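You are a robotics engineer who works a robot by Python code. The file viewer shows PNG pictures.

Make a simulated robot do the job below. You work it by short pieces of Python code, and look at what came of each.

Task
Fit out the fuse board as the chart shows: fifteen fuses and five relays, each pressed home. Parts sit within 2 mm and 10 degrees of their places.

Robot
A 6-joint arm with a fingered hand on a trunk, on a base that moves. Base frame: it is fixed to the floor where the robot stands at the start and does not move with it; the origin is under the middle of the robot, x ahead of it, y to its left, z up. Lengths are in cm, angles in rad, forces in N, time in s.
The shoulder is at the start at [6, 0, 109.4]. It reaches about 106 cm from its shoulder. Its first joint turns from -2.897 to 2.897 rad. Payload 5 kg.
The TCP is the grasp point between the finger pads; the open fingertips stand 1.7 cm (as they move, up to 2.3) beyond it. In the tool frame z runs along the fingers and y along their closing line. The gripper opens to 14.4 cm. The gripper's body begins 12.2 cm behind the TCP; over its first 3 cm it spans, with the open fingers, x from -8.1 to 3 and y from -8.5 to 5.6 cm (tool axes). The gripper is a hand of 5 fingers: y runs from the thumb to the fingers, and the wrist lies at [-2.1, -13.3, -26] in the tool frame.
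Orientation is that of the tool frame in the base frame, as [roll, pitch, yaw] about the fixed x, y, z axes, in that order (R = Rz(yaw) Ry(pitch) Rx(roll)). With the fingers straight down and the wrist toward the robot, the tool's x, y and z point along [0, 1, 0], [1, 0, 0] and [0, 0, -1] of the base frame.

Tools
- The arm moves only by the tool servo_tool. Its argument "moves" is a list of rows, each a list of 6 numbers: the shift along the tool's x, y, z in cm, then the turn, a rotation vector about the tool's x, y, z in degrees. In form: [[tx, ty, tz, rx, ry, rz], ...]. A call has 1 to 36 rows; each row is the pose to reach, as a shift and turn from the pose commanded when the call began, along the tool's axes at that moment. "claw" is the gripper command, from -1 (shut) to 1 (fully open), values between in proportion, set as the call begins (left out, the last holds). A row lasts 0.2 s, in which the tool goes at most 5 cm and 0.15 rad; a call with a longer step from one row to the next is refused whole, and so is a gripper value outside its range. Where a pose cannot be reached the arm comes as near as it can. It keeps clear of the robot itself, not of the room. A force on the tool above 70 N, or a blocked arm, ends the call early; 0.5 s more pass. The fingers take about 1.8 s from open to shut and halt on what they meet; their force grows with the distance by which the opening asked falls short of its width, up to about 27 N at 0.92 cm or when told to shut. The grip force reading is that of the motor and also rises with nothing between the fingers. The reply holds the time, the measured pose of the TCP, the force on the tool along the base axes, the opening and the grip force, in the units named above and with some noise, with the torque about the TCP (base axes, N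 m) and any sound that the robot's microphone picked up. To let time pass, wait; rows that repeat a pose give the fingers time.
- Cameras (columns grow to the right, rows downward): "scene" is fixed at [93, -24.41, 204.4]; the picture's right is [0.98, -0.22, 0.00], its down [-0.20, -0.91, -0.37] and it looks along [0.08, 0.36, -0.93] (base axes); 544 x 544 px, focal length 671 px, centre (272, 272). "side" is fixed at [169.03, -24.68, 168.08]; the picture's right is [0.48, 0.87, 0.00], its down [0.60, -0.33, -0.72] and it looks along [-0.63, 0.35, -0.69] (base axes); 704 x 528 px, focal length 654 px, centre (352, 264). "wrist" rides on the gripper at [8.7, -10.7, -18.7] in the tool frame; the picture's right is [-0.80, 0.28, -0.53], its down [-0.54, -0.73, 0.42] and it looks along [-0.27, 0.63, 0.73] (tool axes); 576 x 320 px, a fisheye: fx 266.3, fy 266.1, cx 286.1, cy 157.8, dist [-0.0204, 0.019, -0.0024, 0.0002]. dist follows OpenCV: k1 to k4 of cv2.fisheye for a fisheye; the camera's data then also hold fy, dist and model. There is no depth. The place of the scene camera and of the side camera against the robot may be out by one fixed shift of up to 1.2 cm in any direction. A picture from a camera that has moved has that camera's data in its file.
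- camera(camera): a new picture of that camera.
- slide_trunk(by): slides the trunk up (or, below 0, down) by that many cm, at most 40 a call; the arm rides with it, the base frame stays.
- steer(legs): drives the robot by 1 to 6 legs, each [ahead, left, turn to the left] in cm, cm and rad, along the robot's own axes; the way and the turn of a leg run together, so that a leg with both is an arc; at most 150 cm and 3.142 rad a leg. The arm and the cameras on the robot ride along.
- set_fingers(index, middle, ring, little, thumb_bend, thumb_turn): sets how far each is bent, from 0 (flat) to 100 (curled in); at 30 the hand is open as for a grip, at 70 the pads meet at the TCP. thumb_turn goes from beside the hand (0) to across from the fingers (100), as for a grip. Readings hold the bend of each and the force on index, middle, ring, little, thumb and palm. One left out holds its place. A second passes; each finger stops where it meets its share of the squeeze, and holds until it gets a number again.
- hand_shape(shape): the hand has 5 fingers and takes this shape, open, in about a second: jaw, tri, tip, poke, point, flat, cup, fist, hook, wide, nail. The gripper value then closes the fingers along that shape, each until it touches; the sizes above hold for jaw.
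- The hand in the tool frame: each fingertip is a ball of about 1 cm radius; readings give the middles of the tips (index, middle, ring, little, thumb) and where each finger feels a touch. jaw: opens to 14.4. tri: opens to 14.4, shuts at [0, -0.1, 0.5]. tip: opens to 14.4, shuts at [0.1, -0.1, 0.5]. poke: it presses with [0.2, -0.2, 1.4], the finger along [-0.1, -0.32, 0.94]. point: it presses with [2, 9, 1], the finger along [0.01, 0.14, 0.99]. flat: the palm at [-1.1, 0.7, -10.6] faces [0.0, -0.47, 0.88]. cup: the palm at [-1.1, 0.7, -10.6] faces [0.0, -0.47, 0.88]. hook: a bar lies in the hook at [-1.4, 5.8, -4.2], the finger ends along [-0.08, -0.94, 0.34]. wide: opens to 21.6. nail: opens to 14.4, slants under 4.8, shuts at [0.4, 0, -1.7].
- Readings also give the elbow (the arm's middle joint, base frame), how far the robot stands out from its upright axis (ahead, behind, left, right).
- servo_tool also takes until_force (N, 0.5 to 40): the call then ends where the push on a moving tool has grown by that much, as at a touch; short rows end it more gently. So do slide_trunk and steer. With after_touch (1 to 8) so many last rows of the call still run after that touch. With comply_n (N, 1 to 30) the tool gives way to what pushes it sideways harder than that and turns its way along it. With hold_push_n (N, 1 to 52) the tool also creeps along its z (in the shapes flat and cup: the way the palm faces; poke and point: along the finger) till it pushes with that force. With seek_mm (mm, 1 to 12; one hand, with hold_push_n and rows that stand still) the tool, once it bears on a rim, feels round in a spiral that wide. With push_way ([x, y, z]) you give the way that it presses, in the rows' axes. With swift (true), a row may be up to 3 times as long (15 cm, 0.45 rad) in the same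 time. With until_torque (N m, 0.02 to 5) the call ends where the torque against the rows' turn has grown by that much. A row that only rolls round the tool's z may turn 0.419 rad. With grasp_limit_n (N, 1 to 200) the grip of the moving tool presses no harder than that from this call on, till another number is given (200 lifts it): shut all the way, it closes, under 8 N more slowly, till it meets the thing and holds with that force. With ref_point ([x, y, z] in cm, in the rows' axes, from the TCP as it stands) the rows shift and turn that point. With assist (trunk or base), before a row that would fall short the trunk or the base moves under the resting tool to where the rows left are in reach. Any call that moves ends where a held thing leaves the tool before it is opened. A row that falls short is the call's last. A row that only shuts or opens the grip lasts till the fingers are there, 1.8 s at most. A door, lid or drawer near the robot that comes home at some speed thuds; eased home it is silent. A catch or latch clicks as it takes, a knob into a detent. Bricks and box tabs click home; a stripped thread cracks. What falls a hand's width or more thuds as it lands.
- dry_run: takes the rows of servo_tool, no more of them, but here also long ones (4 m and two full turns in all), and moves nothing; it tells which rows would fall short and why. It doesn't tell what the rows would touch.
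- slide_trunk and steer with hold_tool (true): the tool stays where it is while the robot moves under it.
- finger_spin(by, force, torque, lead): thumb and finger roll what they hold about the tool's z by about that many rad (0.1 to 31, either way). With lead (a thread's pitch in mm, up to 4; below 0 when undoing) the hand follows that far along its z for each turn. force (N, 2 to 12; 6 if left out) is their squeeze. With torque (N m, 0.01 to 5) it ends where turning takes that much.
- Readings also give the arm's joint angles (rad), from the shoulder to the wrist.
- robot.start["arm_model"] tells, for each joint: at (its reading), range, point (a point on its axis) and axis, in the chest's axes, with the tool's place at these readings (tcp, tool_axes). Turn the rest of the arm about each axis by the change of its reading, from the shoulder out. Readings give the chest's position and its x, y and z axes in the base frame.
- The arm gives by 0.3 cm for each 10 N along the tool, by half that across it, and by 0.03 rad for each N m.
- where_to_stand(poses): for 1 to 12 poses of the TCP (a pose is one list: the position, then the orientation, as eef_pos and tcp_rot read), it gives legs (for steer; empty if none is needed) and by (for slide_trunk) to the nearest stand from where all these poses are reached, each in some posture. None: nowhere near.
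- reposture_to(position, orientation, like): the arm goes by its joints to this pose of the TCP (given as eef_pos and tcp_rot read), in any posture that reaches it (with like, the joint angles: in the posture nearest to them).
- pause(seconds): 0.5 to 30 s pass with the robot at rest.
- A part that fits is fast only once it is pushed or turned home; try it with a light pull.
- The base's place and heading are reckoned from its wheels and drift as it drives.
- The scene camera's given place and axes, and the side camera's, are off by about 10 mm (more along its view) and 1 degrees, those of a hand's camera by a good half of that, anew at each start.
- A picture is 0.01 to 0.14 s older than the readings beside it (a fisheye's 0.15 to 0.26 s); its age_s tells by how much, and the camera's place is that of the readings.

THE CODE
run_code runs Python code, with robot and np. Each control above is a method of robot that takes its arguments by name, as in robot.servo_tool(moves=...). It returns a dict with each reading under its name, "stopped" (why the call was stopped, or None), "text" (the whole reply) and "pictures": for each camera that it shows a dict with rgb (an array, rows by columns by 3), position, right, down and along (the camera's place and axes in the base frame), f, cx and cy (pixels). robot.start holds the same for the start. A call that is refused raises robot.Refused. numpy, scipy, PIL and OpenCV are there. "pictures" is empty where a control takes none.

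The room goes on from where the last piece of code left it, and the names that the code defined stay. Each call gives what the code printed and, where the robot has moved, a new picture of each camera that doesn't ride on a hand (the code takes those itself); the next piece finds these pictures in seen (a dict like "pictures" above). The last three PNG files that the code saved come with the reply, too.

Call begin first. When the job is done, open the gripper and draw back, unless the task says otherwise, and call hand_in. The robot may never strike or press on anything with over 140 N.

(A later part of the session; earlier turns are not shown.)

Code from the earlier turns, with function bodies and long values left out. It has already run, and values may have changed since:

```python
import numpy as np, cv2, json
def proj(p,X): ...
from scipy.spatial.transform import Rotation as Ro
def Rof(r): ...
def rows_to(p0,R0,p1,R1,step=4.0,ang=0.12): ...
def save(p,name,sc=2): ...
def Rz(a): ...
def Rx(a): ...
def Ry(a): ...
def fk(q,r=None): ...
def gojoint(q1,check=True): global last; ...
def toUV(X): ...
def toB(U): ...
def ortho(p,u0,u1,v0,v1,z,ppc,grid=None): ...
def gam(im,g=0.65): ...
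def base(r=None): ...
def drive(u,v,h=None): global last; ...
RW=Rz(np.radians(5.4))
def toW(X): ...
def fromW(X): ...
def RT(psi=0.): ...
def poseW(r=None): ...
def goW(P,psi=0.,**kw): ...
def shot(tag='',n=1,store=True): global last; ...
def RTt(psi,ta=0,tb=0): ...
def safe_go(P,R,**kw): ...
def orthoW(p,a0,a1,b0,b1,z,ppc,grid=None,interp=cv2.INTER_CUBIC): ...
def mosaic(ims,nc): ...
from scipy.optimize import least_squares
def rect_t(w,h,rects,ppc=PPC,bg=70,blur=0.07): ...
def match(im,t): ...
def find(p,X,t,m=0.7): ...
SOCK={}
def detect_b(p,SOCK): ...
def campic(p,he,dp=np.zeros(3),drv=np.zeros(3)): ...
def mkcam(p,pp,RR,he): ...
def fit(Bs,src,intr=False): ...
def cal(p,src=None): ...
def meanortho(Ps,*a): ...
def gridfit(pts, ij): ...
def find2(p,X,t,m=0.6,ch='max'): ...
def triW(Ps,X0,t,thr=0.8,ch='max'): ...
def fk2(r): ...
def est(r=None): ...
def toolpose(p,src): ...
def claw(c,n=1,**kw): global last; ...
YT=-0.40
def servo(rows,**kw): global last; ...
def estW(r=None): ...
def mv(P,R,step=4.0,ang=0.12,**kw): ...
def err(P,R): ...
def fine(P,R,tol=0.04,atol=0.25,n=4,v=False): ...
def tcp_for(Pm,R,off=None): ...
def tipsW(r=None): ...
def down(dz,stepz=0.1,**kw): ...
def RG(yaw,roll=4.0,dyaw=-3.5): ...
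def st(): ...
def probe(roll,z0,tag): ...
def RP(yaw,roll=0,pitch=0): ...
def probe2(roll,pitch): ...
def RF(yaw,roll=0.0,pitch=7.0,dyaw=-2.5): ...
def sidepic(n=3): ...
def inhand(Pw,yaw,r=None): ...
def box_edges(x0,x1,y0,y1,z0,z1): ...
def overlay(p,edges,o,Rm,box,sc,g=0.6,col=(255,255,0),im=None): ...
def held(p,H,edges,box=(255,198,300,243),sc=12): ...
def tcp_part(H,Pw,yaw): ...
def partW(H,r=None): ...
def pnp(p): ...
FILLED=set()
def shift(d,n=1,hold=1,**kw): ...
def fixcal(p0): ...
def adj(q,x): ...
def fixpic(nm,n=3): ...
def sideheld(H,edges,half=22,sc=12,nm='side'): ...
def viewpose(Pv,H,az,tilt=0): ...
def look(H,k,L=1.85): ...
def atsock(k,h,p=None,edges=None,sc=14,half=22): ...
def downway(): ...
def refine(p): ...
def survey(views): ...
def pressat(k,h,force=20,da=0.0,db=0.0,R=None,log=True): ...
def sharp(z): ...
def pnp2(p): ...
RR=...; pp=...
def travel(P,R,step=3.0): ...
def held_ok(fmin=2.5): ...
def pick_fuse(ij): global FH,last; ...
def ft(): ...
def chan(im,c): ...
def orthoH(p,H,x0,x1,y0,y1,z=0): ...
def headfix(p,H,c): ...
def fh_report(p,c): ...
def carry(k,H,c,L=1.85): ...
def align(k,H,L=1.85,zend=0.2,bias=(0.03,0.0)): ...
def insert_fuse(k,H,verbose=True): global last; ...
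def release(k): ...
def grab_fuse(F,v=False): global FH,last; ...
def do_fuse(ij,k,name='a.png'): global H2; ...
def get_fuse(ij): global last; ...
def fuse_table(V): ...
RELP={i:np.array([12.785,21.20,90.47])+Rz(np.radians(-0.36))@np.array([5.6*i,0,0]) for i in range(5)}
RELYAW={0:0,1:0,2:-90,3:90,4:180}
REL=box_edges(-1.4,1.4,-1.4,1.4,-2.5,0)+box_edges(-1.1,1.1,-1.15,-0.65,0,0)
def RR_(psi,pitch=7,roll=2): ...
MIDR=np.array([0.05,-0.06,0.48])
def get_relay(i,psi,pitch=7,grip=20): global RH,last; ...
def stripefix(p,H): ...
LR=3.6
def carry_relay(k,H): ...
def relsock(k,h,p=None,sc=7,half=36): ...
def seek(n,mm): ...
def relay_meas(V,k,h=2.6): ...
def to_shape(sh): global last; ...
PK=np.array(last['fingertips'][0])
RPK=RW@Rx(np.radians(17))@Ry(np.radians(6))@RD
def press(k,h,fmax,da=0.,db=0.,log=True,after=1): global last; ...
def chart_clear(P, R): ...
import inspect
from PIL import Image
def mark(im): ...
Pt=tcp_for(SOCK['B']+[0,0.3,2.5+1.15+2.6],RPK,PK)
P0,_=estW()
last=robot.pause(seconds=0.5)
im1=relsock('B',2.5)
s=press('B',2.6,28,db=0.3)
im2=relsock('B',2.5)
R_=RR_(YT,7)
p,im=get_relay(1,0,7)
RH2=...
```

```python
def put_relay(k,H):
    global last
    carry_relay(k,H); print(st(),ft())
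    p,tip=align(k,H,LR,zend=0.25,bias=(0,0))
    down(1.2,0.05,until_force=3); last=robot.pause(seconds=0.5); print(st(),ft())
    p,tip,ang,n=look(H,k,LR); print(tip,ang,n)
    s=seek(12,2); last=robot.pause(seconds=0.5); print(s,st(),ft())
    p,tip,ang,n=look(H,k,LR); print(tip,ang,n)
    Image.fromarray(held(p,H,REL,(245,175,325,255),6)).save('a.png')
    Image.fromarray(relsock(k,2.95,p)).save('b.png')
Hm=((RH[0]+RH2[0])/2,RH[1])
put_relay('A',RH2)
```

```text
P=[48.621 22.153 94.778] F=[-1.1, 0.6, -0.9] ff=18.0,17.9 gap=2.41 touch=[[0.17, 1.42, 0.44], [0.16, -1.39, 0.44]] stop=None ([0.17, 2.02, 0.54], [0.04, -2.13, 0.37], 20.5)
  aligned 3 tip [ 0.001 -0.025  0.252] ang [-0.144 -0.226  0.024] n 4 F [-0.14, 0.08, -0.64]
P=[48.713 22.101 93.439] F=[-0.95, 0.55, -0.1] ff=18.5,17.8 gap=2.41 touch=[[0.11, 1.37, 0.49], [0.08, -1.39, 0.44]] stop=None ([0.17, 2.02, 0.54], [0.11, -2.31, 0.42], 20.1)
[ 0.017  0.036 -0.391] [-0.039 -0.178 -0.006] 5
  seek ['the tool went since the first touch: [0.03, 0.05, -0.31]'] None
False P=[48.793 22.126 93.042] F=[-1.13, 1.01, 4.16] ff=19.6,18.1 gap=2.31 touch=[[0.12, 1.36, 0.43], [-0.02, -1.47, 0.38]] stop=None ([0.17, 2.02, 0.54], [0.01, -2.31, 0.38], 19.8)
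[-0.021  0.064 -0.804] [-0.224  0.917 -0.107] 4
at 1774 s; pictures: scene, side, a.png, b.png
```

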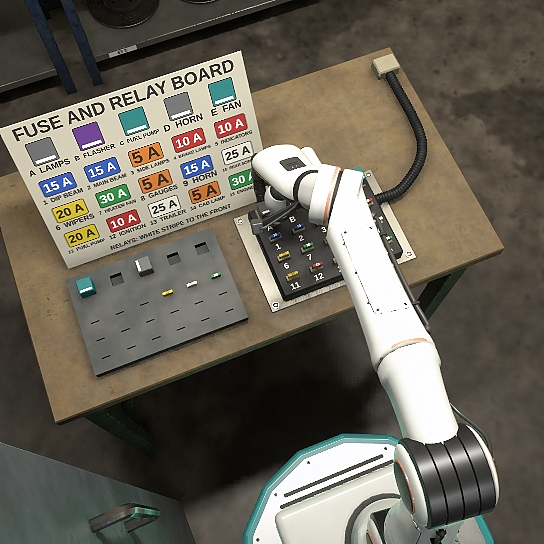

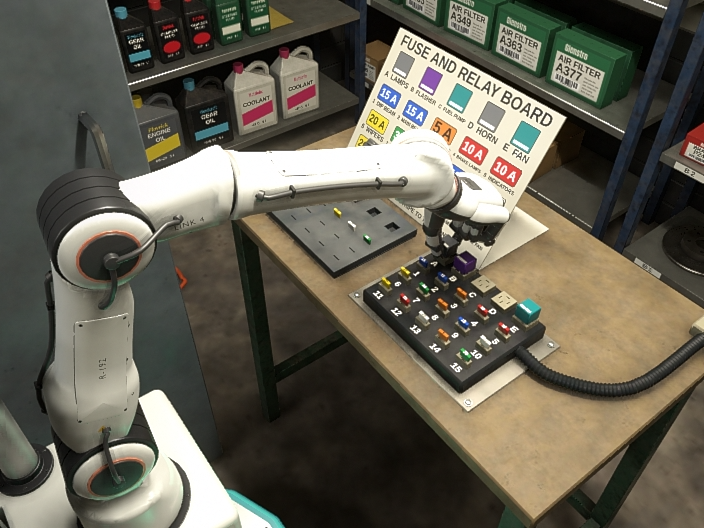

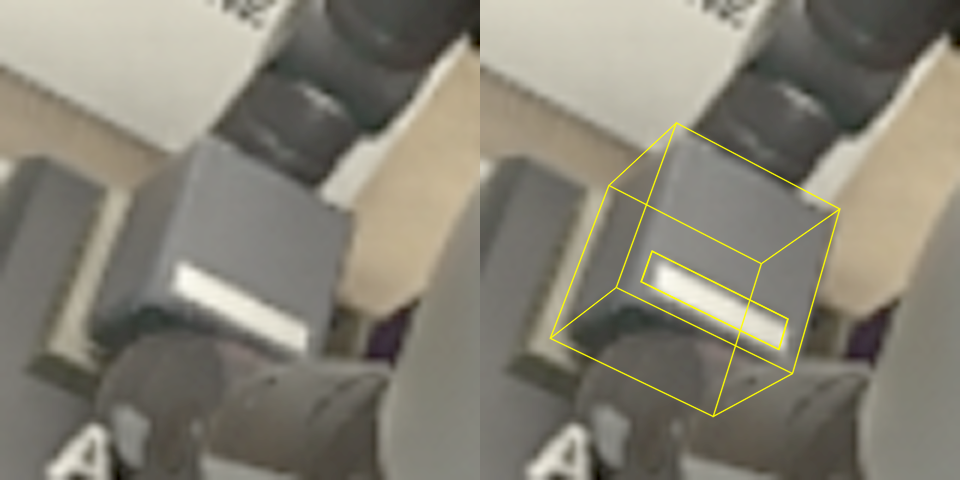

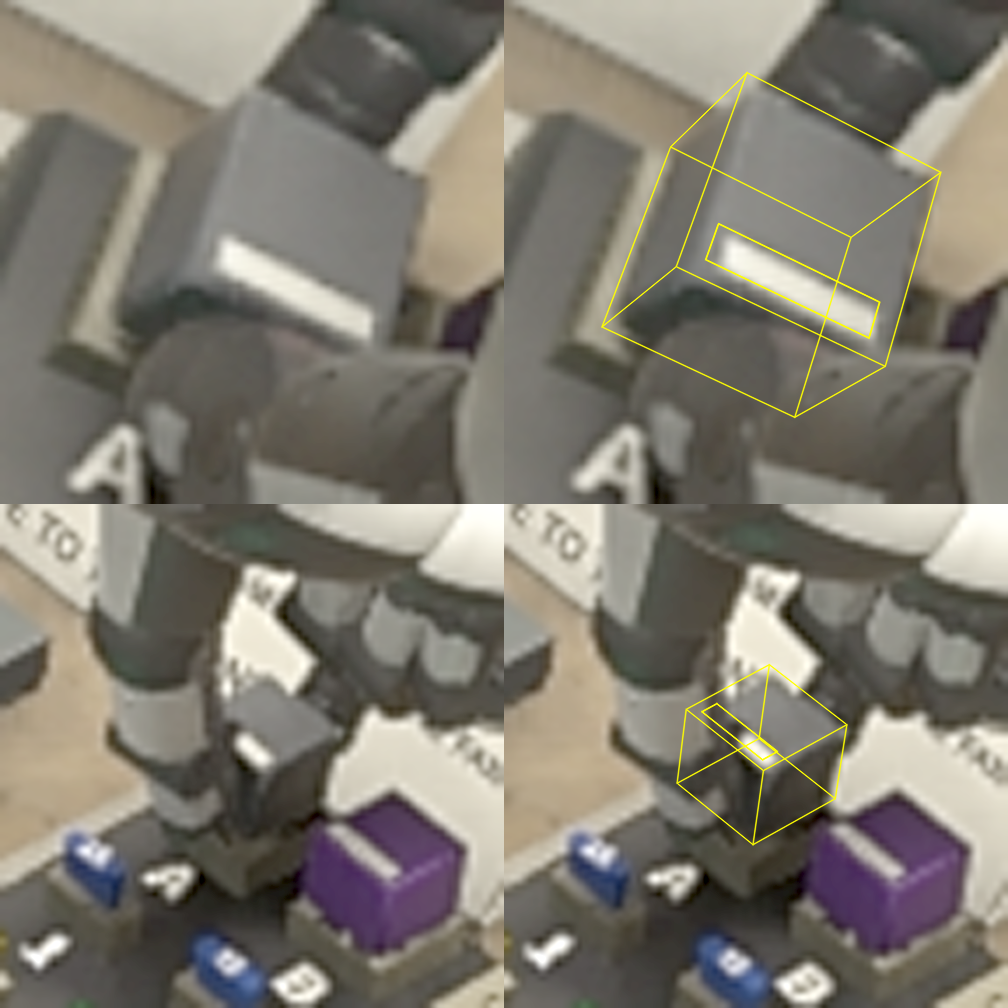

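```python
def let_go(k):
    down(-0.1,0.05)
    servo([[0]*6]*4,claw=-0.4,grasp_limit_n=200); print(st())
    down(-4.5,0.4); FILLED.add(k)
    return relsock(k,2.9)
Image.fromarray(let_go('A')).save('b.png')
R_=RR_(-90+YT,5); Pg=tcp_for([RELP[2][0],RELP[2][1],89.6],R_,MIDR); print('clear',chart_clear(Pg,R_))
p0,R0_=est(); rows=rows_to(p0,R0_,fromW(Pg+[0,0,8]),R_,3,0.1)
rows2=rows+rows_to(p0,R0_,fromW(Pg),R_,100,3)[-1:]
print(robot.dry_run(moves=[list(map(float,r)) for r in rows2])['text'])
```

```text
P=[48.804 22.103 92.972] F=[-0.33, 0.41, 0.8] ff=0.0,0.0 gap=4.36 touch=None stop=None
clear 5.255126992566951
every row is in reach
fingertips at the last pose, as now bent (base frame): [[82.5, 29.7, 89.6], [78.6, 27.5, 96.7], [78.4, 25.0, 97.6], [78.3, 23.4, 98.4], [76.0, 29.1, 89.6]]
at 1780 s; pictures: scene, side, b.png
```

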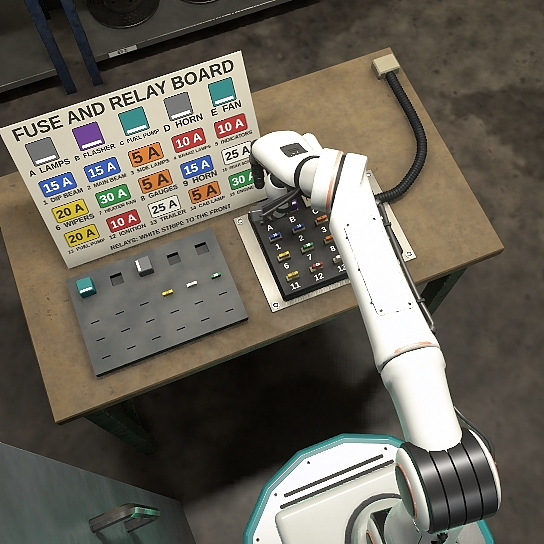

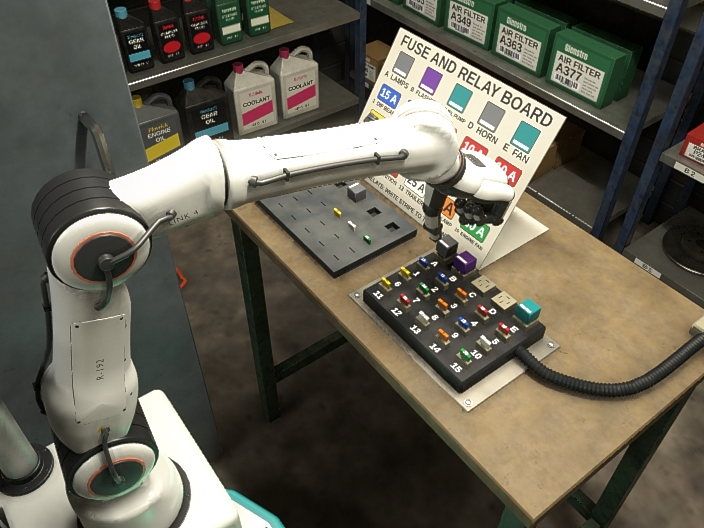

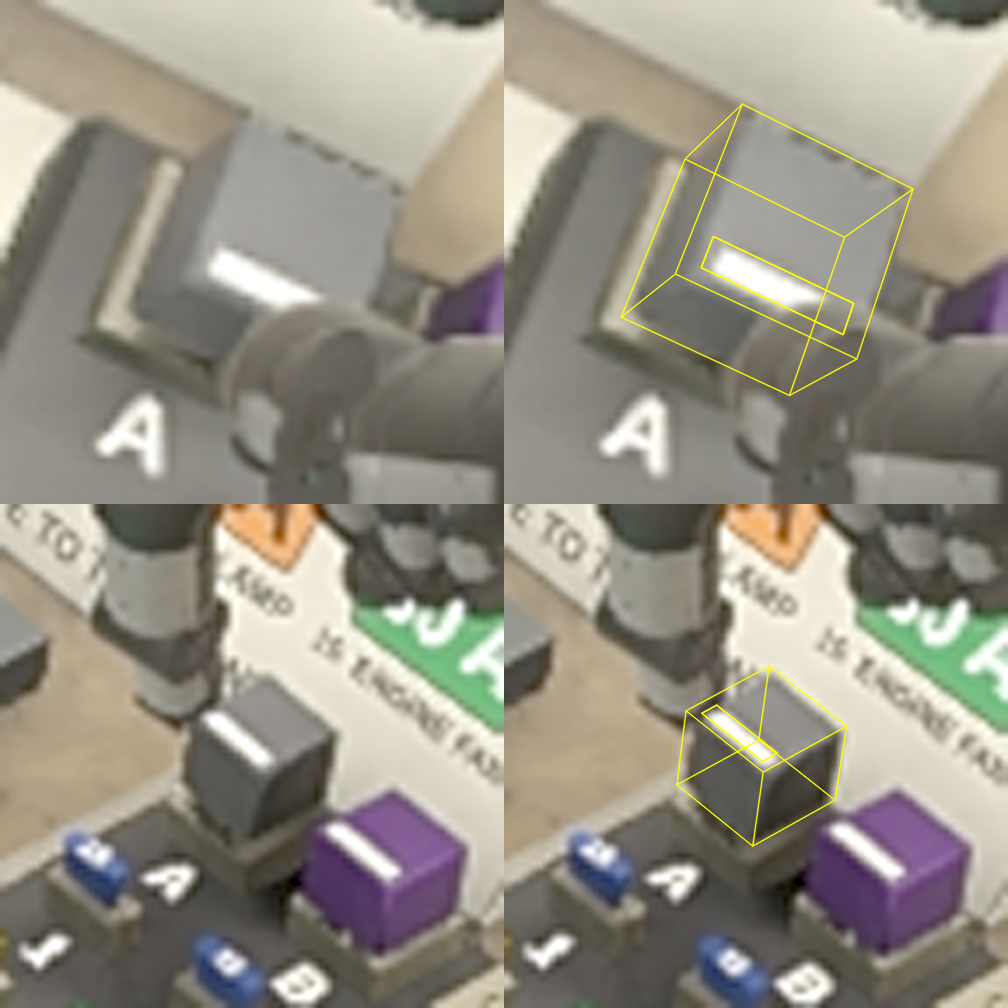

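```python
mv([40,17,99],RR_(-30,5),step=2.5,ang=0.08); assert not last['stopped']
p,im=get_relay(2,-90,5)
Image.fromarray(im).save('a.png')
try: RH2,sc_=stripefix(p,RH)
except Exception as e: print(e); RH2=RH
```

```text
shut P=[23.95  21.052 90.065] F=[-0.2, 0.02, -0.02] ff=5.8,5.7 gap=2.36 touch=[[0.14, 1.52, 0.51], [0.02, -1.31, 0.49]] stop=None ([0.07, 2.27, 0.59], [0.04, -2.22, 0.35], 5.6)
  firm P=[23.926 21.061 90.15 ] F=[-0.11, 0.09, -0.03] ff=18.7,18.7 gap=2.22 touch=[[0.0, 1.49, 0.52], [-0.01, -1.25, 0.51]] stop=None ([0.09, 2.18, 0.52], [-0.01, -2.05, 0.41], 19.7)
  in hand [ 0.096  0.069 -0.311]
  lift P=[23.975 20.946 90.773] F=[-0.31, 0.14, -0.32] ff=18.7,18.7 gap=2.22 touch=[[-0.01, 1.45, 0.51], [-0.04, -1.37, 0.5]] stop=None
  lift P=[23.958 21.031 92.223] F=[-0.15, 0.22, -0.35] ff=18.6,16.3 gap=1.78 touch=[[-0.34, 1.92, 1.54], [0.16, -0.5, 0.56]] stop=None ([0.32, 1.87, 0.62], [0.11, -1.23, 0.22], 20.2)
cannot unpack non-iterable NoneType object
at 1804 s; pictures: scene, side, a.png
```

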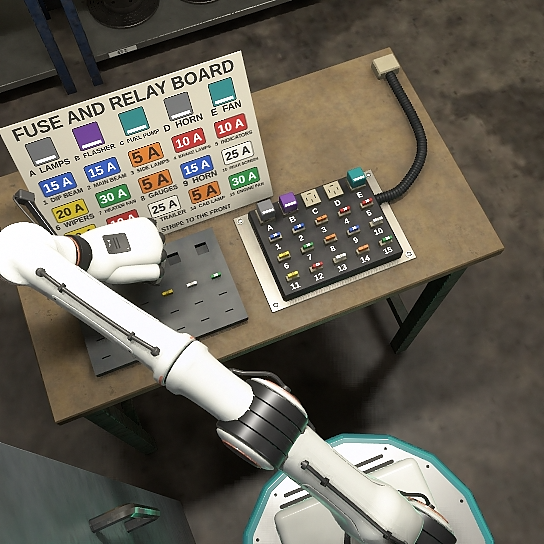

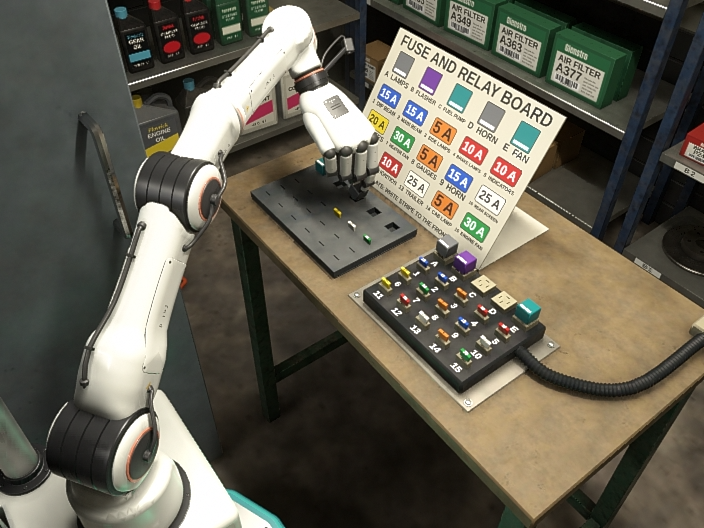

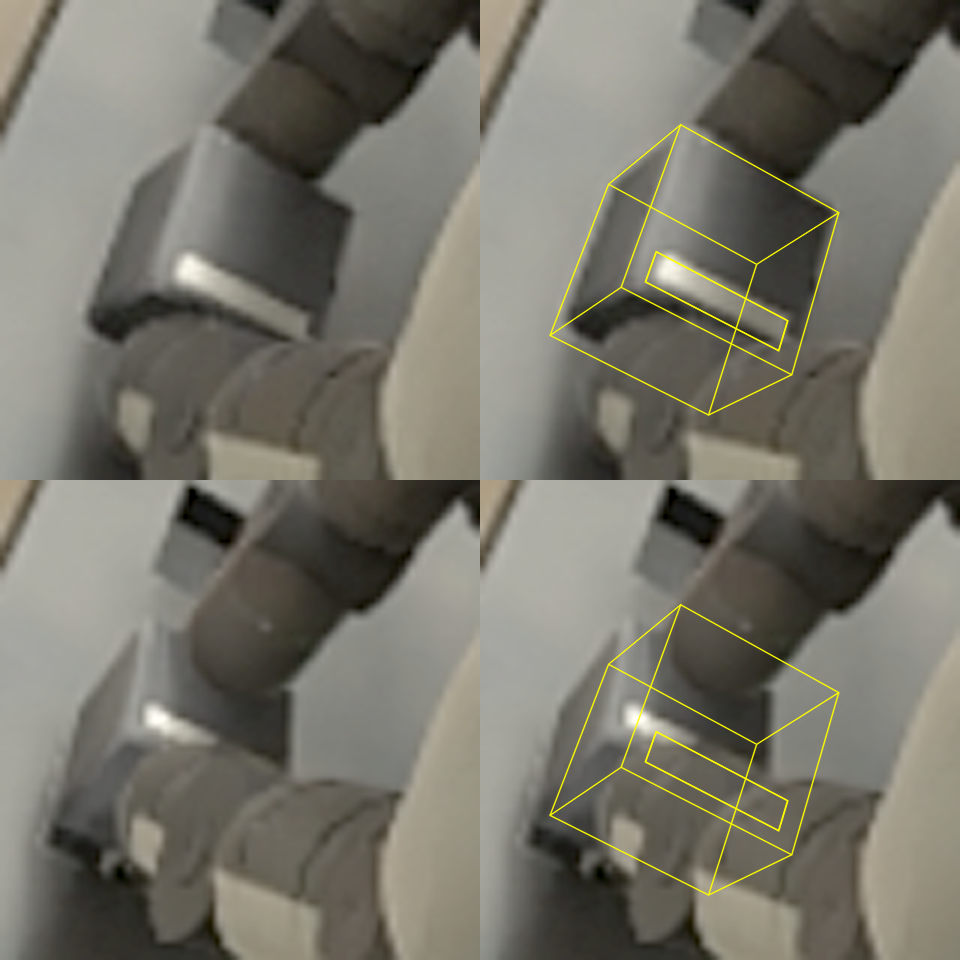

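```python
last=robot.pause(seconds=0.5); print(st(),ft()); print(last['text'])
p=cal(shot('x',3,False))
Image.fromarray(held(p,RH,REL,(235,165,335,265),6)).save('a.png')
q=fixpic('side'); u,v=proj(q,fromW(RELP[2]))[0].astype(int)
Image.fromarray(overlay(q,[],0,0,(u-40,v-40,u+40,v+40),10)).save('b.png')
```

```text
P=[23.96  21.031 92.223] F=[0.05, -0.03, 0.15] ff=18.7,16.8 gap=1.78 touch=[[-0.34, 1.91, 1.6], [0.18, -0.58, 0.59]] stop=None ([0.03, 1.91, 0.56], [0.11, -1.23, 0.22], 19.6)
clock: 1804.2
eef_pos: [79.15, 29.3, 92.15]
tcp_rot: [3.107, -0.084, 1.664]
ft_force: [-0.5, 1.1, 0.1]
mean force: [0.05, -0.03, 0.15]
wrist_torque: [0.01, -0.05, -0.02]
finger_gap: 1.78
finger_force: 19.6
shape: tip
bend: [65.0, 100.0, 100.0, 100.0, 66.0, 100.0]
finger forces: [18.7, 0.0, 0.0, 0.1, 16.8, 0.0]
fingertips: [[0.03, 1.91, 0.56], [-1.23, -0.31, -8.38], [-3.71, -0.61, -9.3], [-5.28, -0.78, -10.01], [0.11, -1.23, 0.22]]
touch: [[-0.34, 1.91, 1.6], -, -, -, [0.18, -0.58, 0.59]]
joint angles: [-0.607, 0.787, 0.0, 0.757, -1.557, 2.424, 1.152]
elbow: [91.41, -8.01, 112.84]
trunk travel left (down, up): [-31.3, 27.7]
robot x, y, heading: [109.64, -35.51, 1.65]
stands out: [75.6, 31.9, 45.6, 31.9]
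chest position: [109.38, -35.49, 90.46]
chest axes: [[-0.079, 0.9969, -0.0014], [-0.9969, -0.079, -0.0015], [-0.0016, 0.0012, 1.0]]
at 1805 s; pictures: scene, side, a.png, b.png
```

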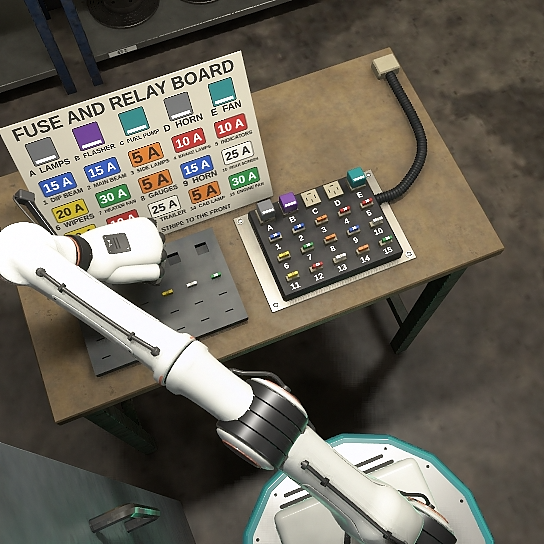

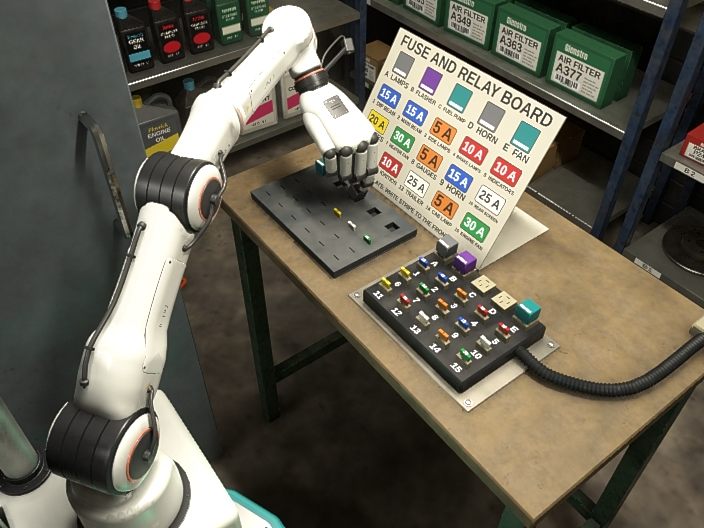

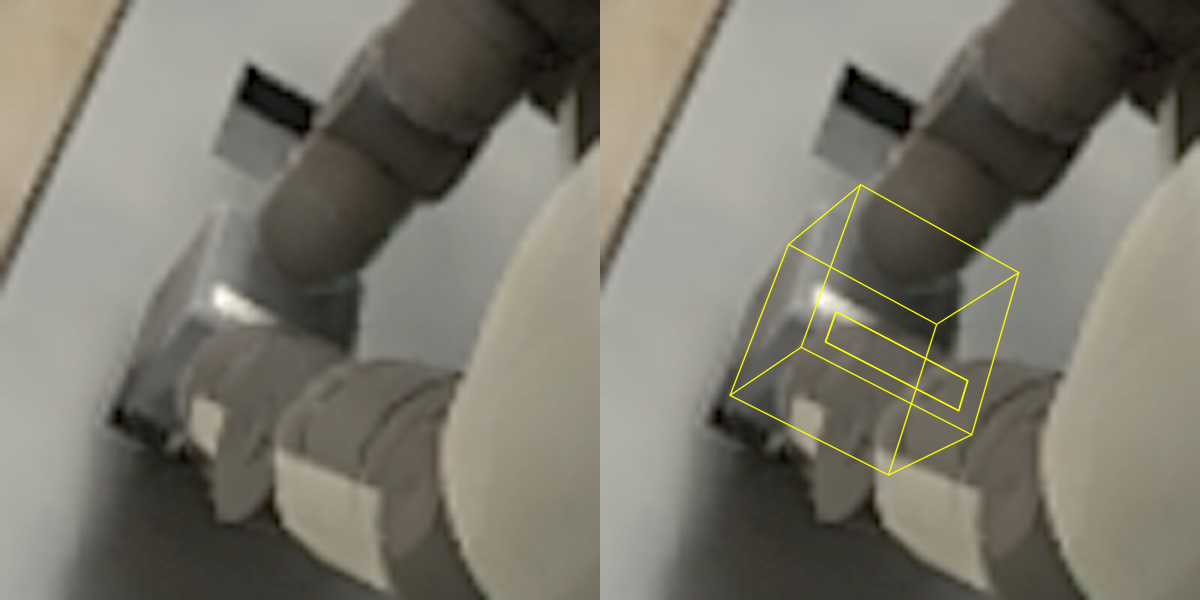

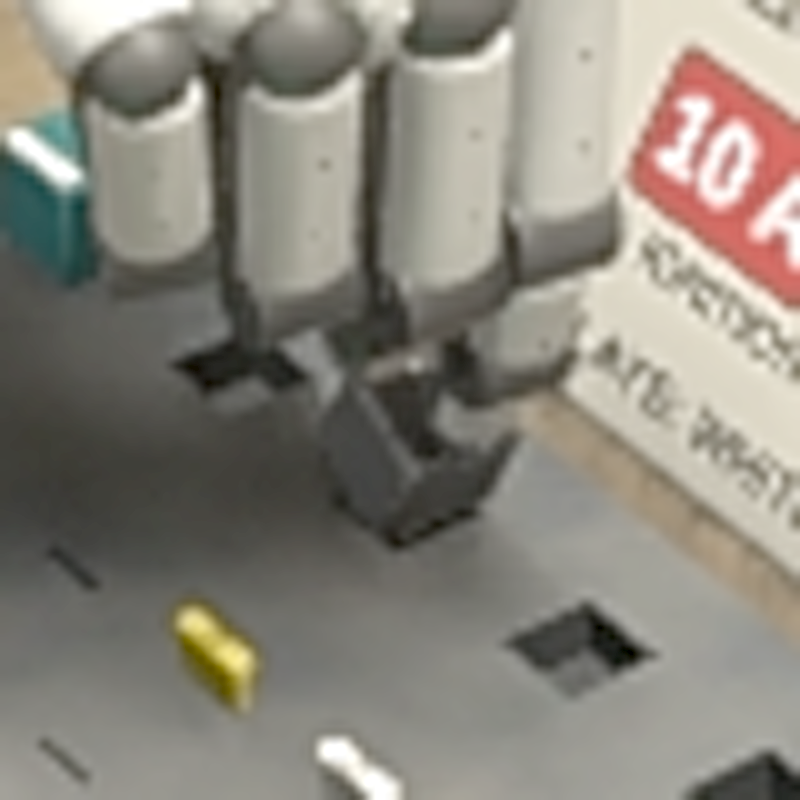

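```python
Image.fromarray(overlay(p,[],0,0,(245,185,305,245),16)).save('a.png')
Image.fromarray(overlay(q,[],0,0,(u-20,v-20,u+20,v+20),24)).save('b.png'); print(u,v)
```

```text
356 187
at 1805 s; pictures: a.png, b.png
```

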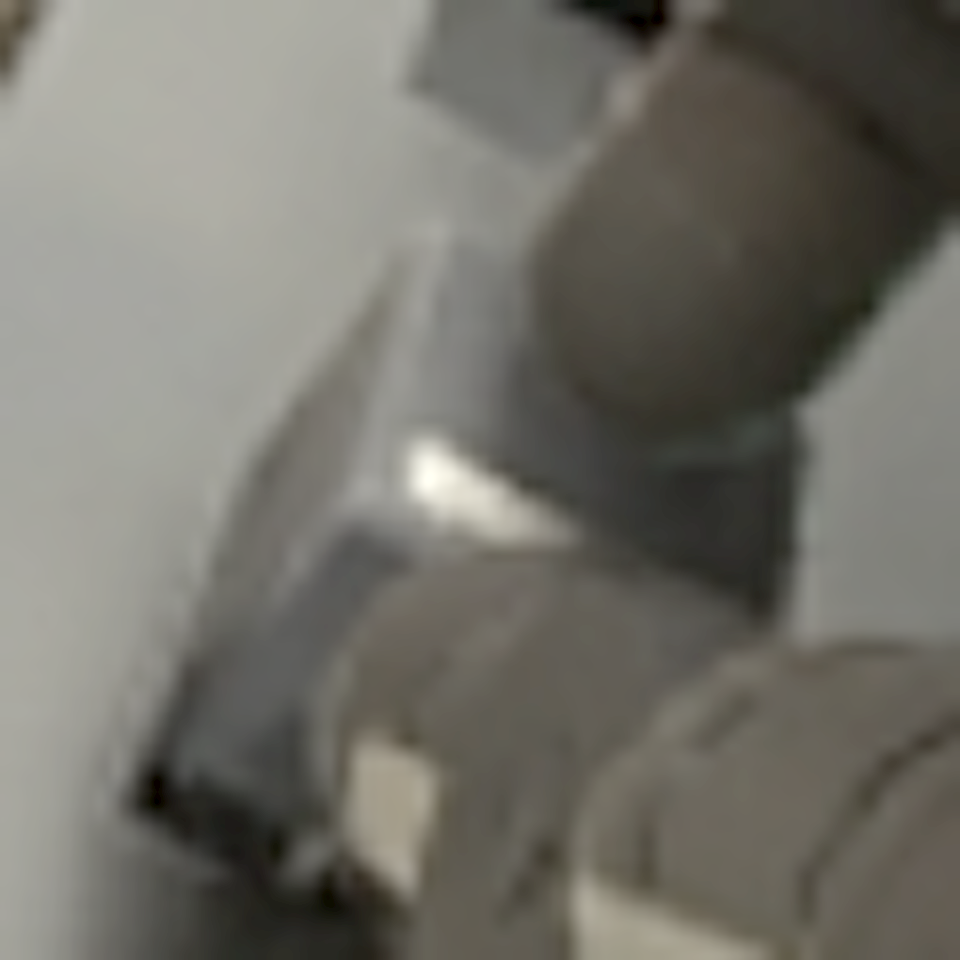

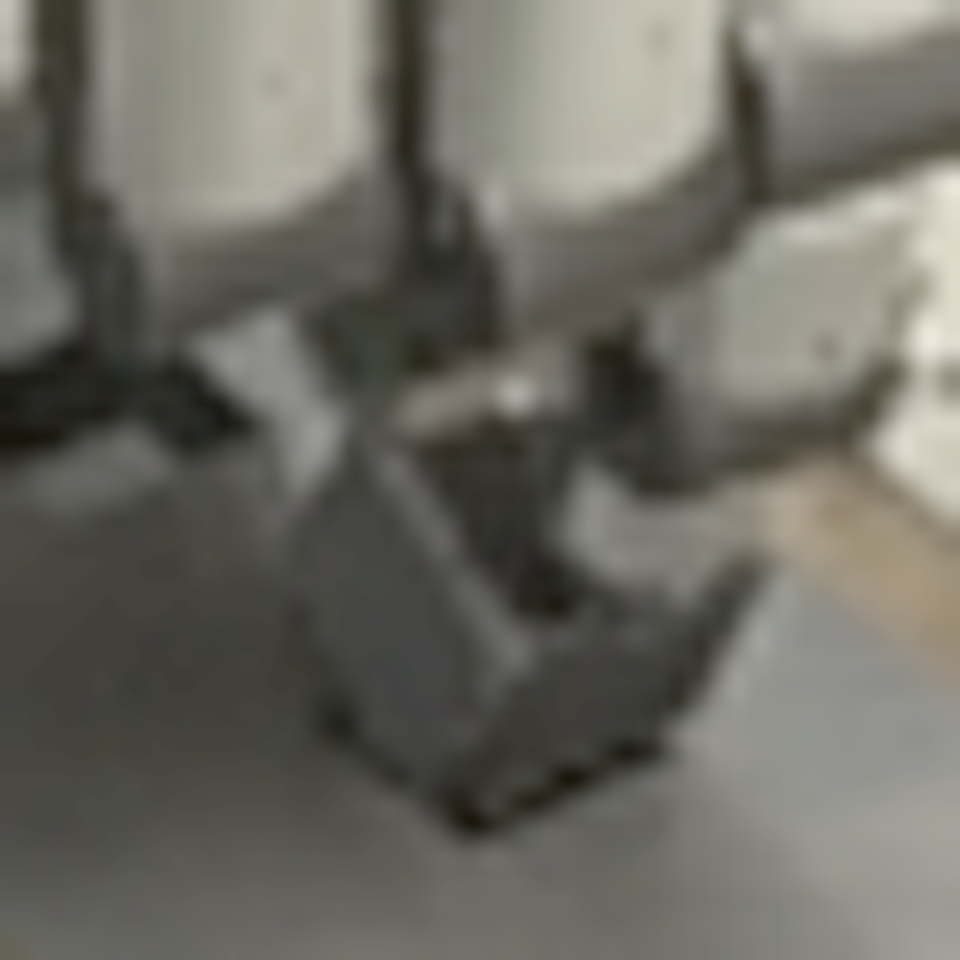

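```python
c=1.33
Wp=[((-c,c,-.05),(425,235)),((-c,-c,-.05),(355,495)),((-c,-c,-2.45),(170,770)),((-c,c,-2.45),(255,475)),((c,c,-.05),(805,410)),((-1.05,-.9,0),(412,470))]
Sp=[((c,-c,-.05),(365,420)),((c,c,-.05),(520,655)),((-c,c,-.05),(775,555)),((c,-c,-2.45),(285,545)),((c,c,-2.45),(440,785)),((-c,c,-2.45),(690,700))]
XW=np.array([a for a,b in Wp]); UW=(np.array([b for a,b in Wp])+.5)/16-.5+[245,185]
XS=np.array([a for a,b in Sp]); US=(np.array([b for a,b in Sp])+.5)/24-.5+[336,167]
def pose(x): return fromW(x[:3]), RW@Ro.from_rotvec(x[3:]).as_matrix()@Rz(np.radians(-90+YT))
def f(x):
    o,Rm=pose(x); return np.r_[(proj(p,o+XW@Rm.T)-UW).ravel(),(proj(q,o+XS@Rm.T)-US).ravel()]
r=least_squares(f,np.r_[24,21,91.5,0,0,0]); print(r.x[:3],np.degrees(r.x[3:]),r.fun.round(1))
o,Rm=pose(r.x)
for nm,X in [('bottom centre',[0,0,-2.5]),('tip centre',[0,0,-3.6]),('front blade',[0,-1.15,-3.6]),('rear blade',[0,.85,-3.6]),('bottom rear',[0,1.4,-2.5]),('bottom front',[0,-1.4,-2.5])]: print(nm,toW(o+Rm@np.array(X))-[RELP[2][0],RELP[2][1],87.95])
pp,RR=est()
for i in (0,4): print('finger in part',Rm.T@(pp+RR@np.array(last['fingertips'][i])-o), Rm.T@(pp+RR@np.array(last['touch'][i])-o))
Image.fromarray(np.hstack([overlay(p,REL,o,Rm,(245,185,305,245),10),overlay(q,REL,o,Rm,(u-20,v-20,u+20,v+20),15)])).save('a.png')
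```

```text
[24.838 21.198 91.246] [-4.256 23.624 -1.181] [-0.2 -1.   0.   0.2 -0.2 -0.1 -0.6  0.6  0.5  0.4  0.3 -0.2 -0.4 -1.2  0.3 -0.3  0.4 -0.2 -0.6  0.5 -0.1  1.   0.1  0.5]
bottom centre [-0.149 -0.101  1.012]
tip centre [-0.591 -0.176  0.007]
front blade [-1.644 -0.127  0.466]
rear blade [ 0.188 -0.212 -0.332]
bottom rear [ 1.133 -0.16   0.453]
bottom front [-1.432 -0.042  1.571]
Traceback (most recent call last):
  File "code101", line 12, in <module>
    pp,RR=est()
          ~~~^^
  File "code26", line 9, in est
    p,R=fk2(r); pe,Re=pose(r)
                      ~~~~^^^
  File "code101", line 6, in pose
    def pose(x): return fromW(x[:3]), RW@Ro.from_rotvec(x[3:]).as_matrix()@Rz(np.radians(-90+YT))
                              ~^^^^
KeyError: slice(None, 3, None)
at 1805 s; pictures: none, as the robot has not moved
```

```python
import linecache,re
relpose=pose; rfit=r.x.copy()
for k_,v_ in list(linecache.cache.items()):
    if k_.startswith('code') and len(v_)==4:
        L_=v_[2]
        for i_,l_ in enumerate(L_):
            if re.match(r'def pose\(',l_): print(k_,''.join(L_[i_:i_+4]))
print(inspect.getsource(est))
import types
used={}
for n_,g_ in list(globals().items()):
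    if isinstance(g_,types.FunctionType) and g_.__code__.co_filename.startswith('code'):
        for nm_ in ('f','c','r','o','q','u','v','t','s','h','w','Wp','Sp','XW','UW','XS','US','a0','a1','b0','b1','mark','Hm','Rm','X','Y','p','im'):
            if nm_ in g_.__code__.co_names: used.setdefault(nm_,[]).append(n_)
print(used)
```

```text
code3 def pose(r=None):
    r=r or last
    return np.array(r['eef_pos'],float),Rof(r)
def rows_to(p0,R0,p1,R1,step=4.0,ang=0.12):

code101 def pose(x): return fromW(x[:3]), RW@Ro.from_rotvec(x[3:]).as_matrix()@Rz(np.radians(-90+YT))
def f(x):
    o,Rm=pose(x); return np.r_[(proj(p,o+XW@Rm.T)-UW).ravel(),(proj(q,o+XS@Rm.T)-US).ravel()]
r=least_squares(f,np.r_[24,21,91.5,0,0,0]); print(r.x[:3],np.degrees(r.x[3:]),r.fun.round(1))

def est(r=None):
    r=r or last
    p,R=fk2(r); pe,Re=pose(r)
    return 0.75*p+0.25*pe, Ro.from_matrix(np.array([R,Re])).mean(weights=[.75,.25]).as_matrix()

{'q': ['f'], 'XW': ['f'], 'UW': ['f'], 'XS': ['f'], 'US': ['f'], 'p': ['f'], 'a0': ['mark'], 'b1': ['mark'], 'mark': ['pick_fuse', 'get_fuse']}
at 1805 s; pictures: none, as the robot has not moved
```

```python
def pose(r=None):
    r=r or last
    return np.array(r['eef_pos'],float),Rof(r)
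o,Rm=relpose(rfit); pp,RR=est()
for i in (0,4): print('finger in part',Rm.T@(pp+RR@np.array(last['fingertips'][i])-o), Rm.T@(pp+RR@np.array(last['touch'][i])-o))
HT=(RR.T@(o-pp),RR.T@Rm)
C=RELP[3]
im=np.hstack([gam(orthoW(q,C[0]-2,C[0]+2,C[1]-2,C[1]+2,87.95,100),0.6),gam(orthoW(p,C[0]-2,C[0]+2,C[1]-2,C[1]+2,87.95,100),0.6)])
Image.fromarray(im).save('b.png')
Image.fromarray(np.hstack([overlay(p,REL,o,Rm,(245,185,305,245),10),overlay(q,REL,o,Rm,(u-20,v-20,u+20,v+20),15)])).save('a.png')
def rot_rows(deg_vec,piv,d,n):
    pp,RR=est(); rows=[]
    for i in range(1,n+1):
        Q=RW@Ro.from_rotvec(np.radians(deg_vec)*i/n).as_matrix()@RW.T
        p1=piv+Q@(pp-piv)+RW@np.array(d)*i/n; R1=Q@RR
        rows.append([float(x) for x in np.r_[RR.T@(p1-pp),np.degrees(Ro.from_matrix(RR.T@R1).as_rotvec())]])
    return rows
piv=o+Rm@np.array([0,0,-2.5])
print(robot.dry_run(moves=rot_rows([4,-23.6,1],piv,[0.15,0.1,0],24))['text'])
```

```text
finger in part [0.032 0.667 0.892] [ 0.208  1.228 -0.165]
finger in part [ 0.117 -2.212 -0.181] [ 0.117 -1.566 -0.256]
every row is in reach
fingertips at the last pose, as now bent (base frame): [[79.7, 29.5, 92.2], [74.5, 26.3, 99.0], [74.2, 23.8, 99.4], [74.0, 21.9, 99.7], [76.8, 29.3, 91.2]]
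at 1805 s; pictures: scene, side, b.png, a.png
```

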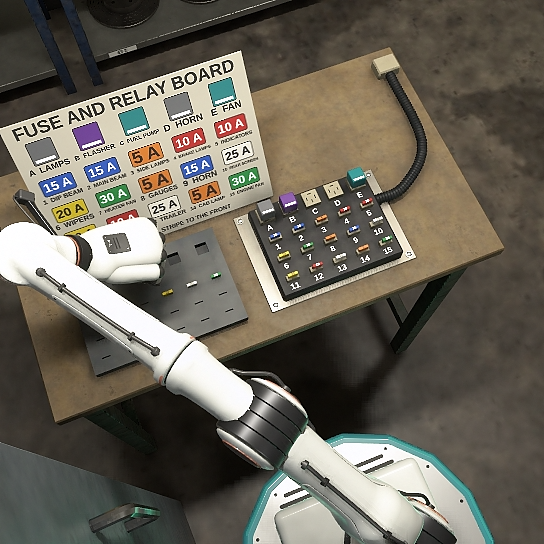

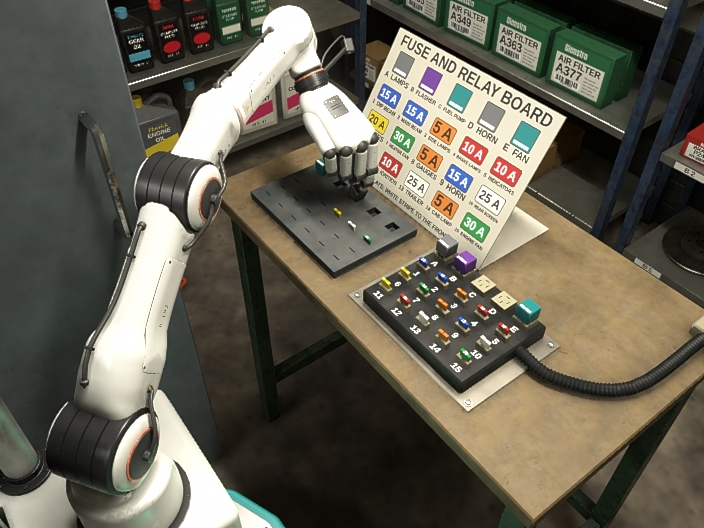

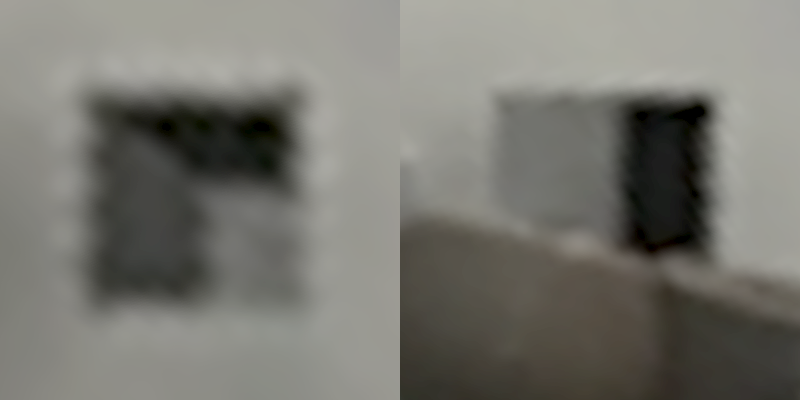

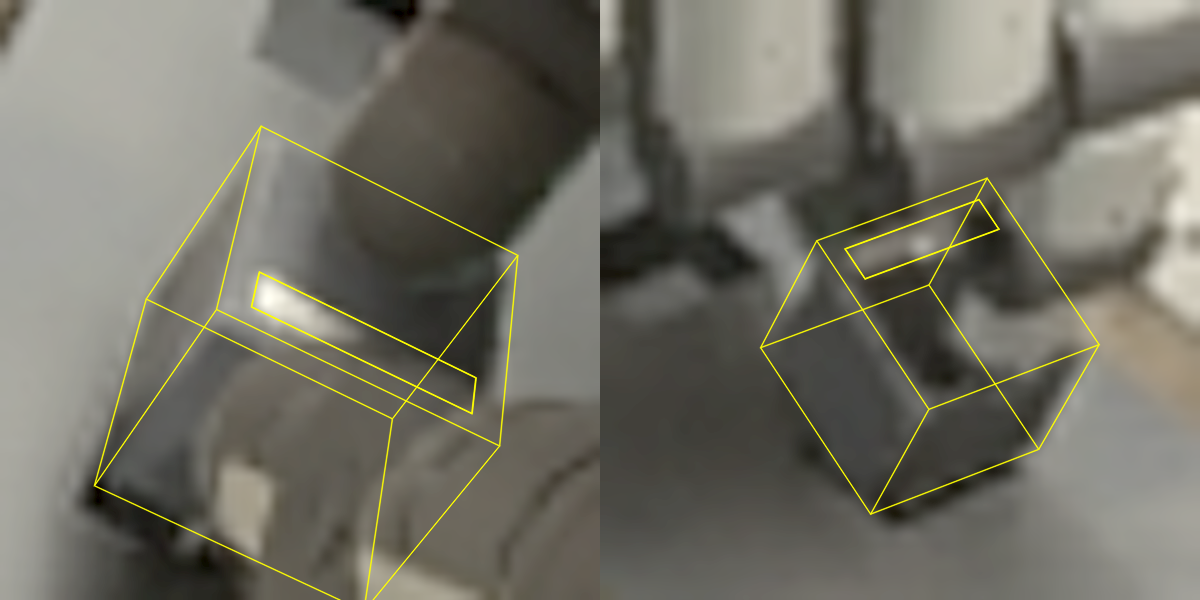

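```python
servo(rot_rows([2,-12,0.5],piv,[0.15,0.05,0.1],16),until_force=4); last=robot.pause(seconds=0.5); print(st(),ft())
def showT(H):
    p=cal(shot('x',3,False)); q=fixpic('side'); pp,RR=est(); o=pp+RR@H[0]; Rm=RR@H[1]
    print('model: bottom',toW(o+Rm@np.array([0,0,-2.5]))-[RELP[2][0],RELP[2][1],87.95],'axis',(RW.T@Rm[:,2]).round(3))
    Image.fromarray(np.vstack([np.hstack([overlay(p,e_,o,Rm,(245,185,305,245),8),overlay(q,e_,o,Rm,(u-20,v-20,u+20,v+20),12)]) for e_ in ([],REL)])).save('a.png')
    return p,q
p,q=showT(HT)
```

```text
P=[23.38  20.999 92.253] F=[0.07, 0.0, -0.63] ff=17.0,16.3 gap=1.64 touch=[[-0.39, 1.85, 1.54], [0.11, -0.79, 0.65]] stop=None ([0.24, 1.66, 0.54], [0.13, -1.45, 0.29], 19.8)
model: bottom [-0.056 -0.024  1.089] axis [0.204 0.037 0.978]
at 1809 s; pictures: scene, side, a.png
```

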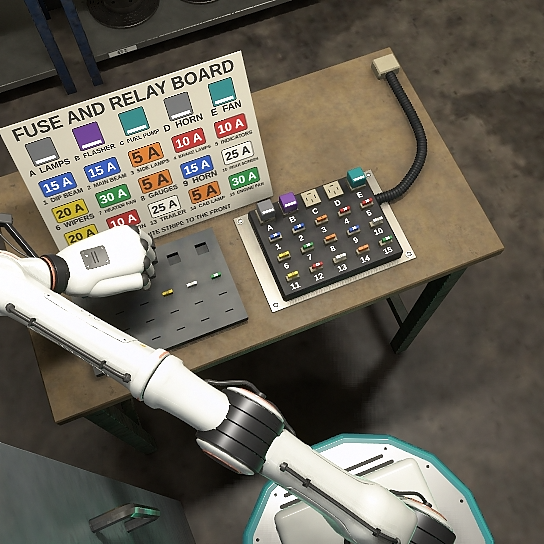

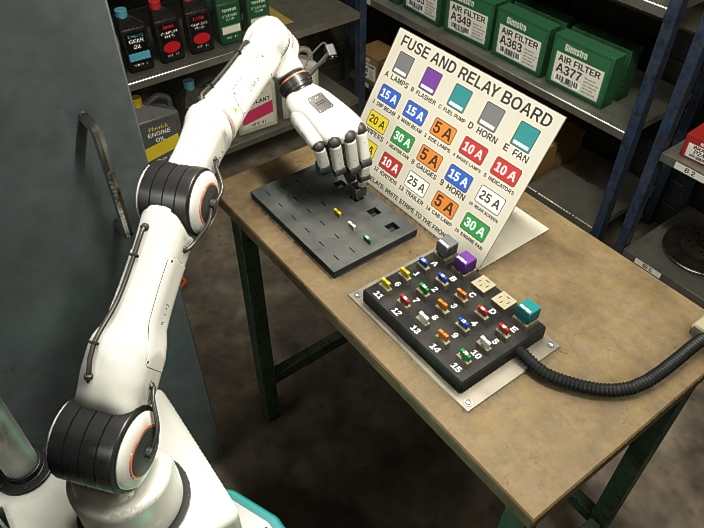

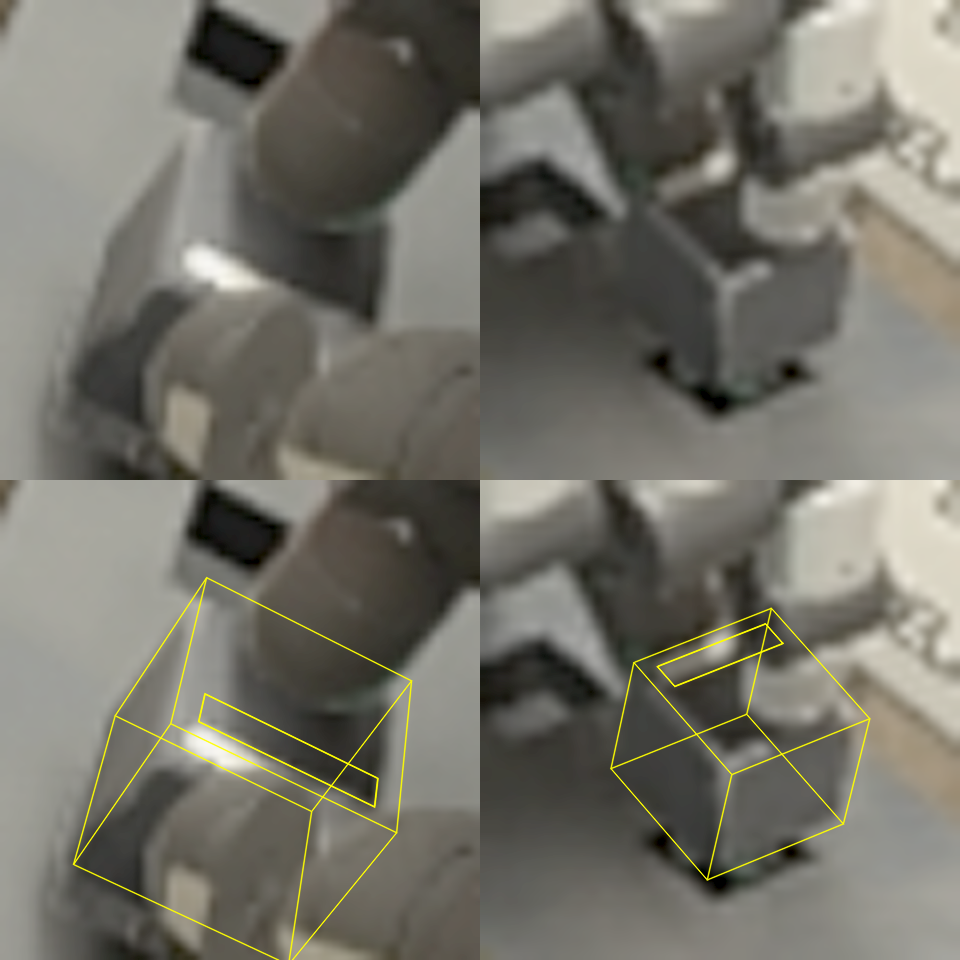

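```python
def fitrel(p,q,Wp,Sp,sw,ss,ow,os_):
    XW=np.array([a for a,b in Wp]); UW=(np.array([b for a,b in Wp])+.5)/sw-.5+ow
    XS=np.array([a for a,b in Sp]); US=(np.array([b for a,b in Sp])+.5)/ss-.5+os_
    def ff_(x):
        o,Rm=relpose(x); return np.r_[(proj(p,o+XW@Rm.T)-UW).ravel(),(proj(q,o+XS@Rm.T)-US).ravel()]
    r=least_squares(ff_,np.r_[24,21,91.5,0,0,0]); print(r.x[:3],np.degrees(r.x[3:]),r.fun.round(1))
    o,Rm=relpose(r.x)
    for nm,X in [('bottom centre',[0,0,-2.5]),('tip centre',[0,0,-3.6])]: print(nm,toW(o+Rm@np.array(X))-[RELP[2][0],RELP[2][1],87.95])
    pp,RR=est(); return (RR.T@(o-pp),RR.T@Rm),r.x
c=1.33
Wp=[((-c,c,-.05),(200,125)),((-c,-c,-.05),(160,265)),((-c,-c,-2.45),(75,390)),((-c,c,-2.45),(108,245)),((c,c,-.05),(390,222)),((-1.05,-.9,0),(187,257))]
Sp=[((c,-c,-.05),(152,200)),((c,c,-.05),(248,285)),((-c,c,-.05),(372,232)),((c,-c,-2.45),(142,295)),((c,c,-2.45),(242,385)),((-c,c,-2.45),(358,333))]
HT,x=fitrel(p,q,Wp,Sp,8,12,[245,185],[336,167])
```

```text
[24.195 21.237 91.348] [-0.79   8.572 -0.183] [-0.2 -0.7  0.1  0.7 -1.1  0.5 -0.  -0.2  0.3 -0.4  0.6 -0.5 -0.1 -0.8 -0.1  0.3  0.4 -0.  -0.5  0.1 -0.9  0.8  0.1  0.3]
bottom centre [-0.162  0.074  0.926]
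tip centre [-0.326  0.059 -0.162]
at 1809 s; pictures: none, as the robot has not moved
```

```python
pp,RR=est(); piv=pp+RR@(HT[0]+HT[1]@np.array([0,0,-2.5]))
servo(rot_rows([0.7,-6,0],piv,[0.2,-0.06,0.0],10),until_force=4); last=robot.pause(seconds=0.5); print(st(),ft())
down(1.1,0.1,until_force=2); last=robot.pause(seconds=0.5); print(st(),ft())
p,q=showT(HT)
```

```text
P=[23.373 20.877 92.095] F=[-0.42, -0.05, -0.61] ff=17.0,16.3 gap=1.64 touch=[[-0.42, 1.8, 1.62], [0.12, -0.82, 0.58]] stop=None ([0.24, 1.66, 0.54], [0.21, -1.49, 0.29], 19.6)
P=[23.268 20.897 91.249] F=[0.06, 0.15, 0.26] ff=17.2,16.2 gap=1.68 touch=[[-0.23, 1.87, 1.62], [0.1, -0.79, 0.64]] stop=None ([0.24, 1.66, 0.54], [0.17, -1.49, 0.38], 19.8)
model: bottom [ 0.063  0.015 -0.013] axis [0.048 0.001 0.999]
at 1816 s; pictures: scene, side, a.png
```

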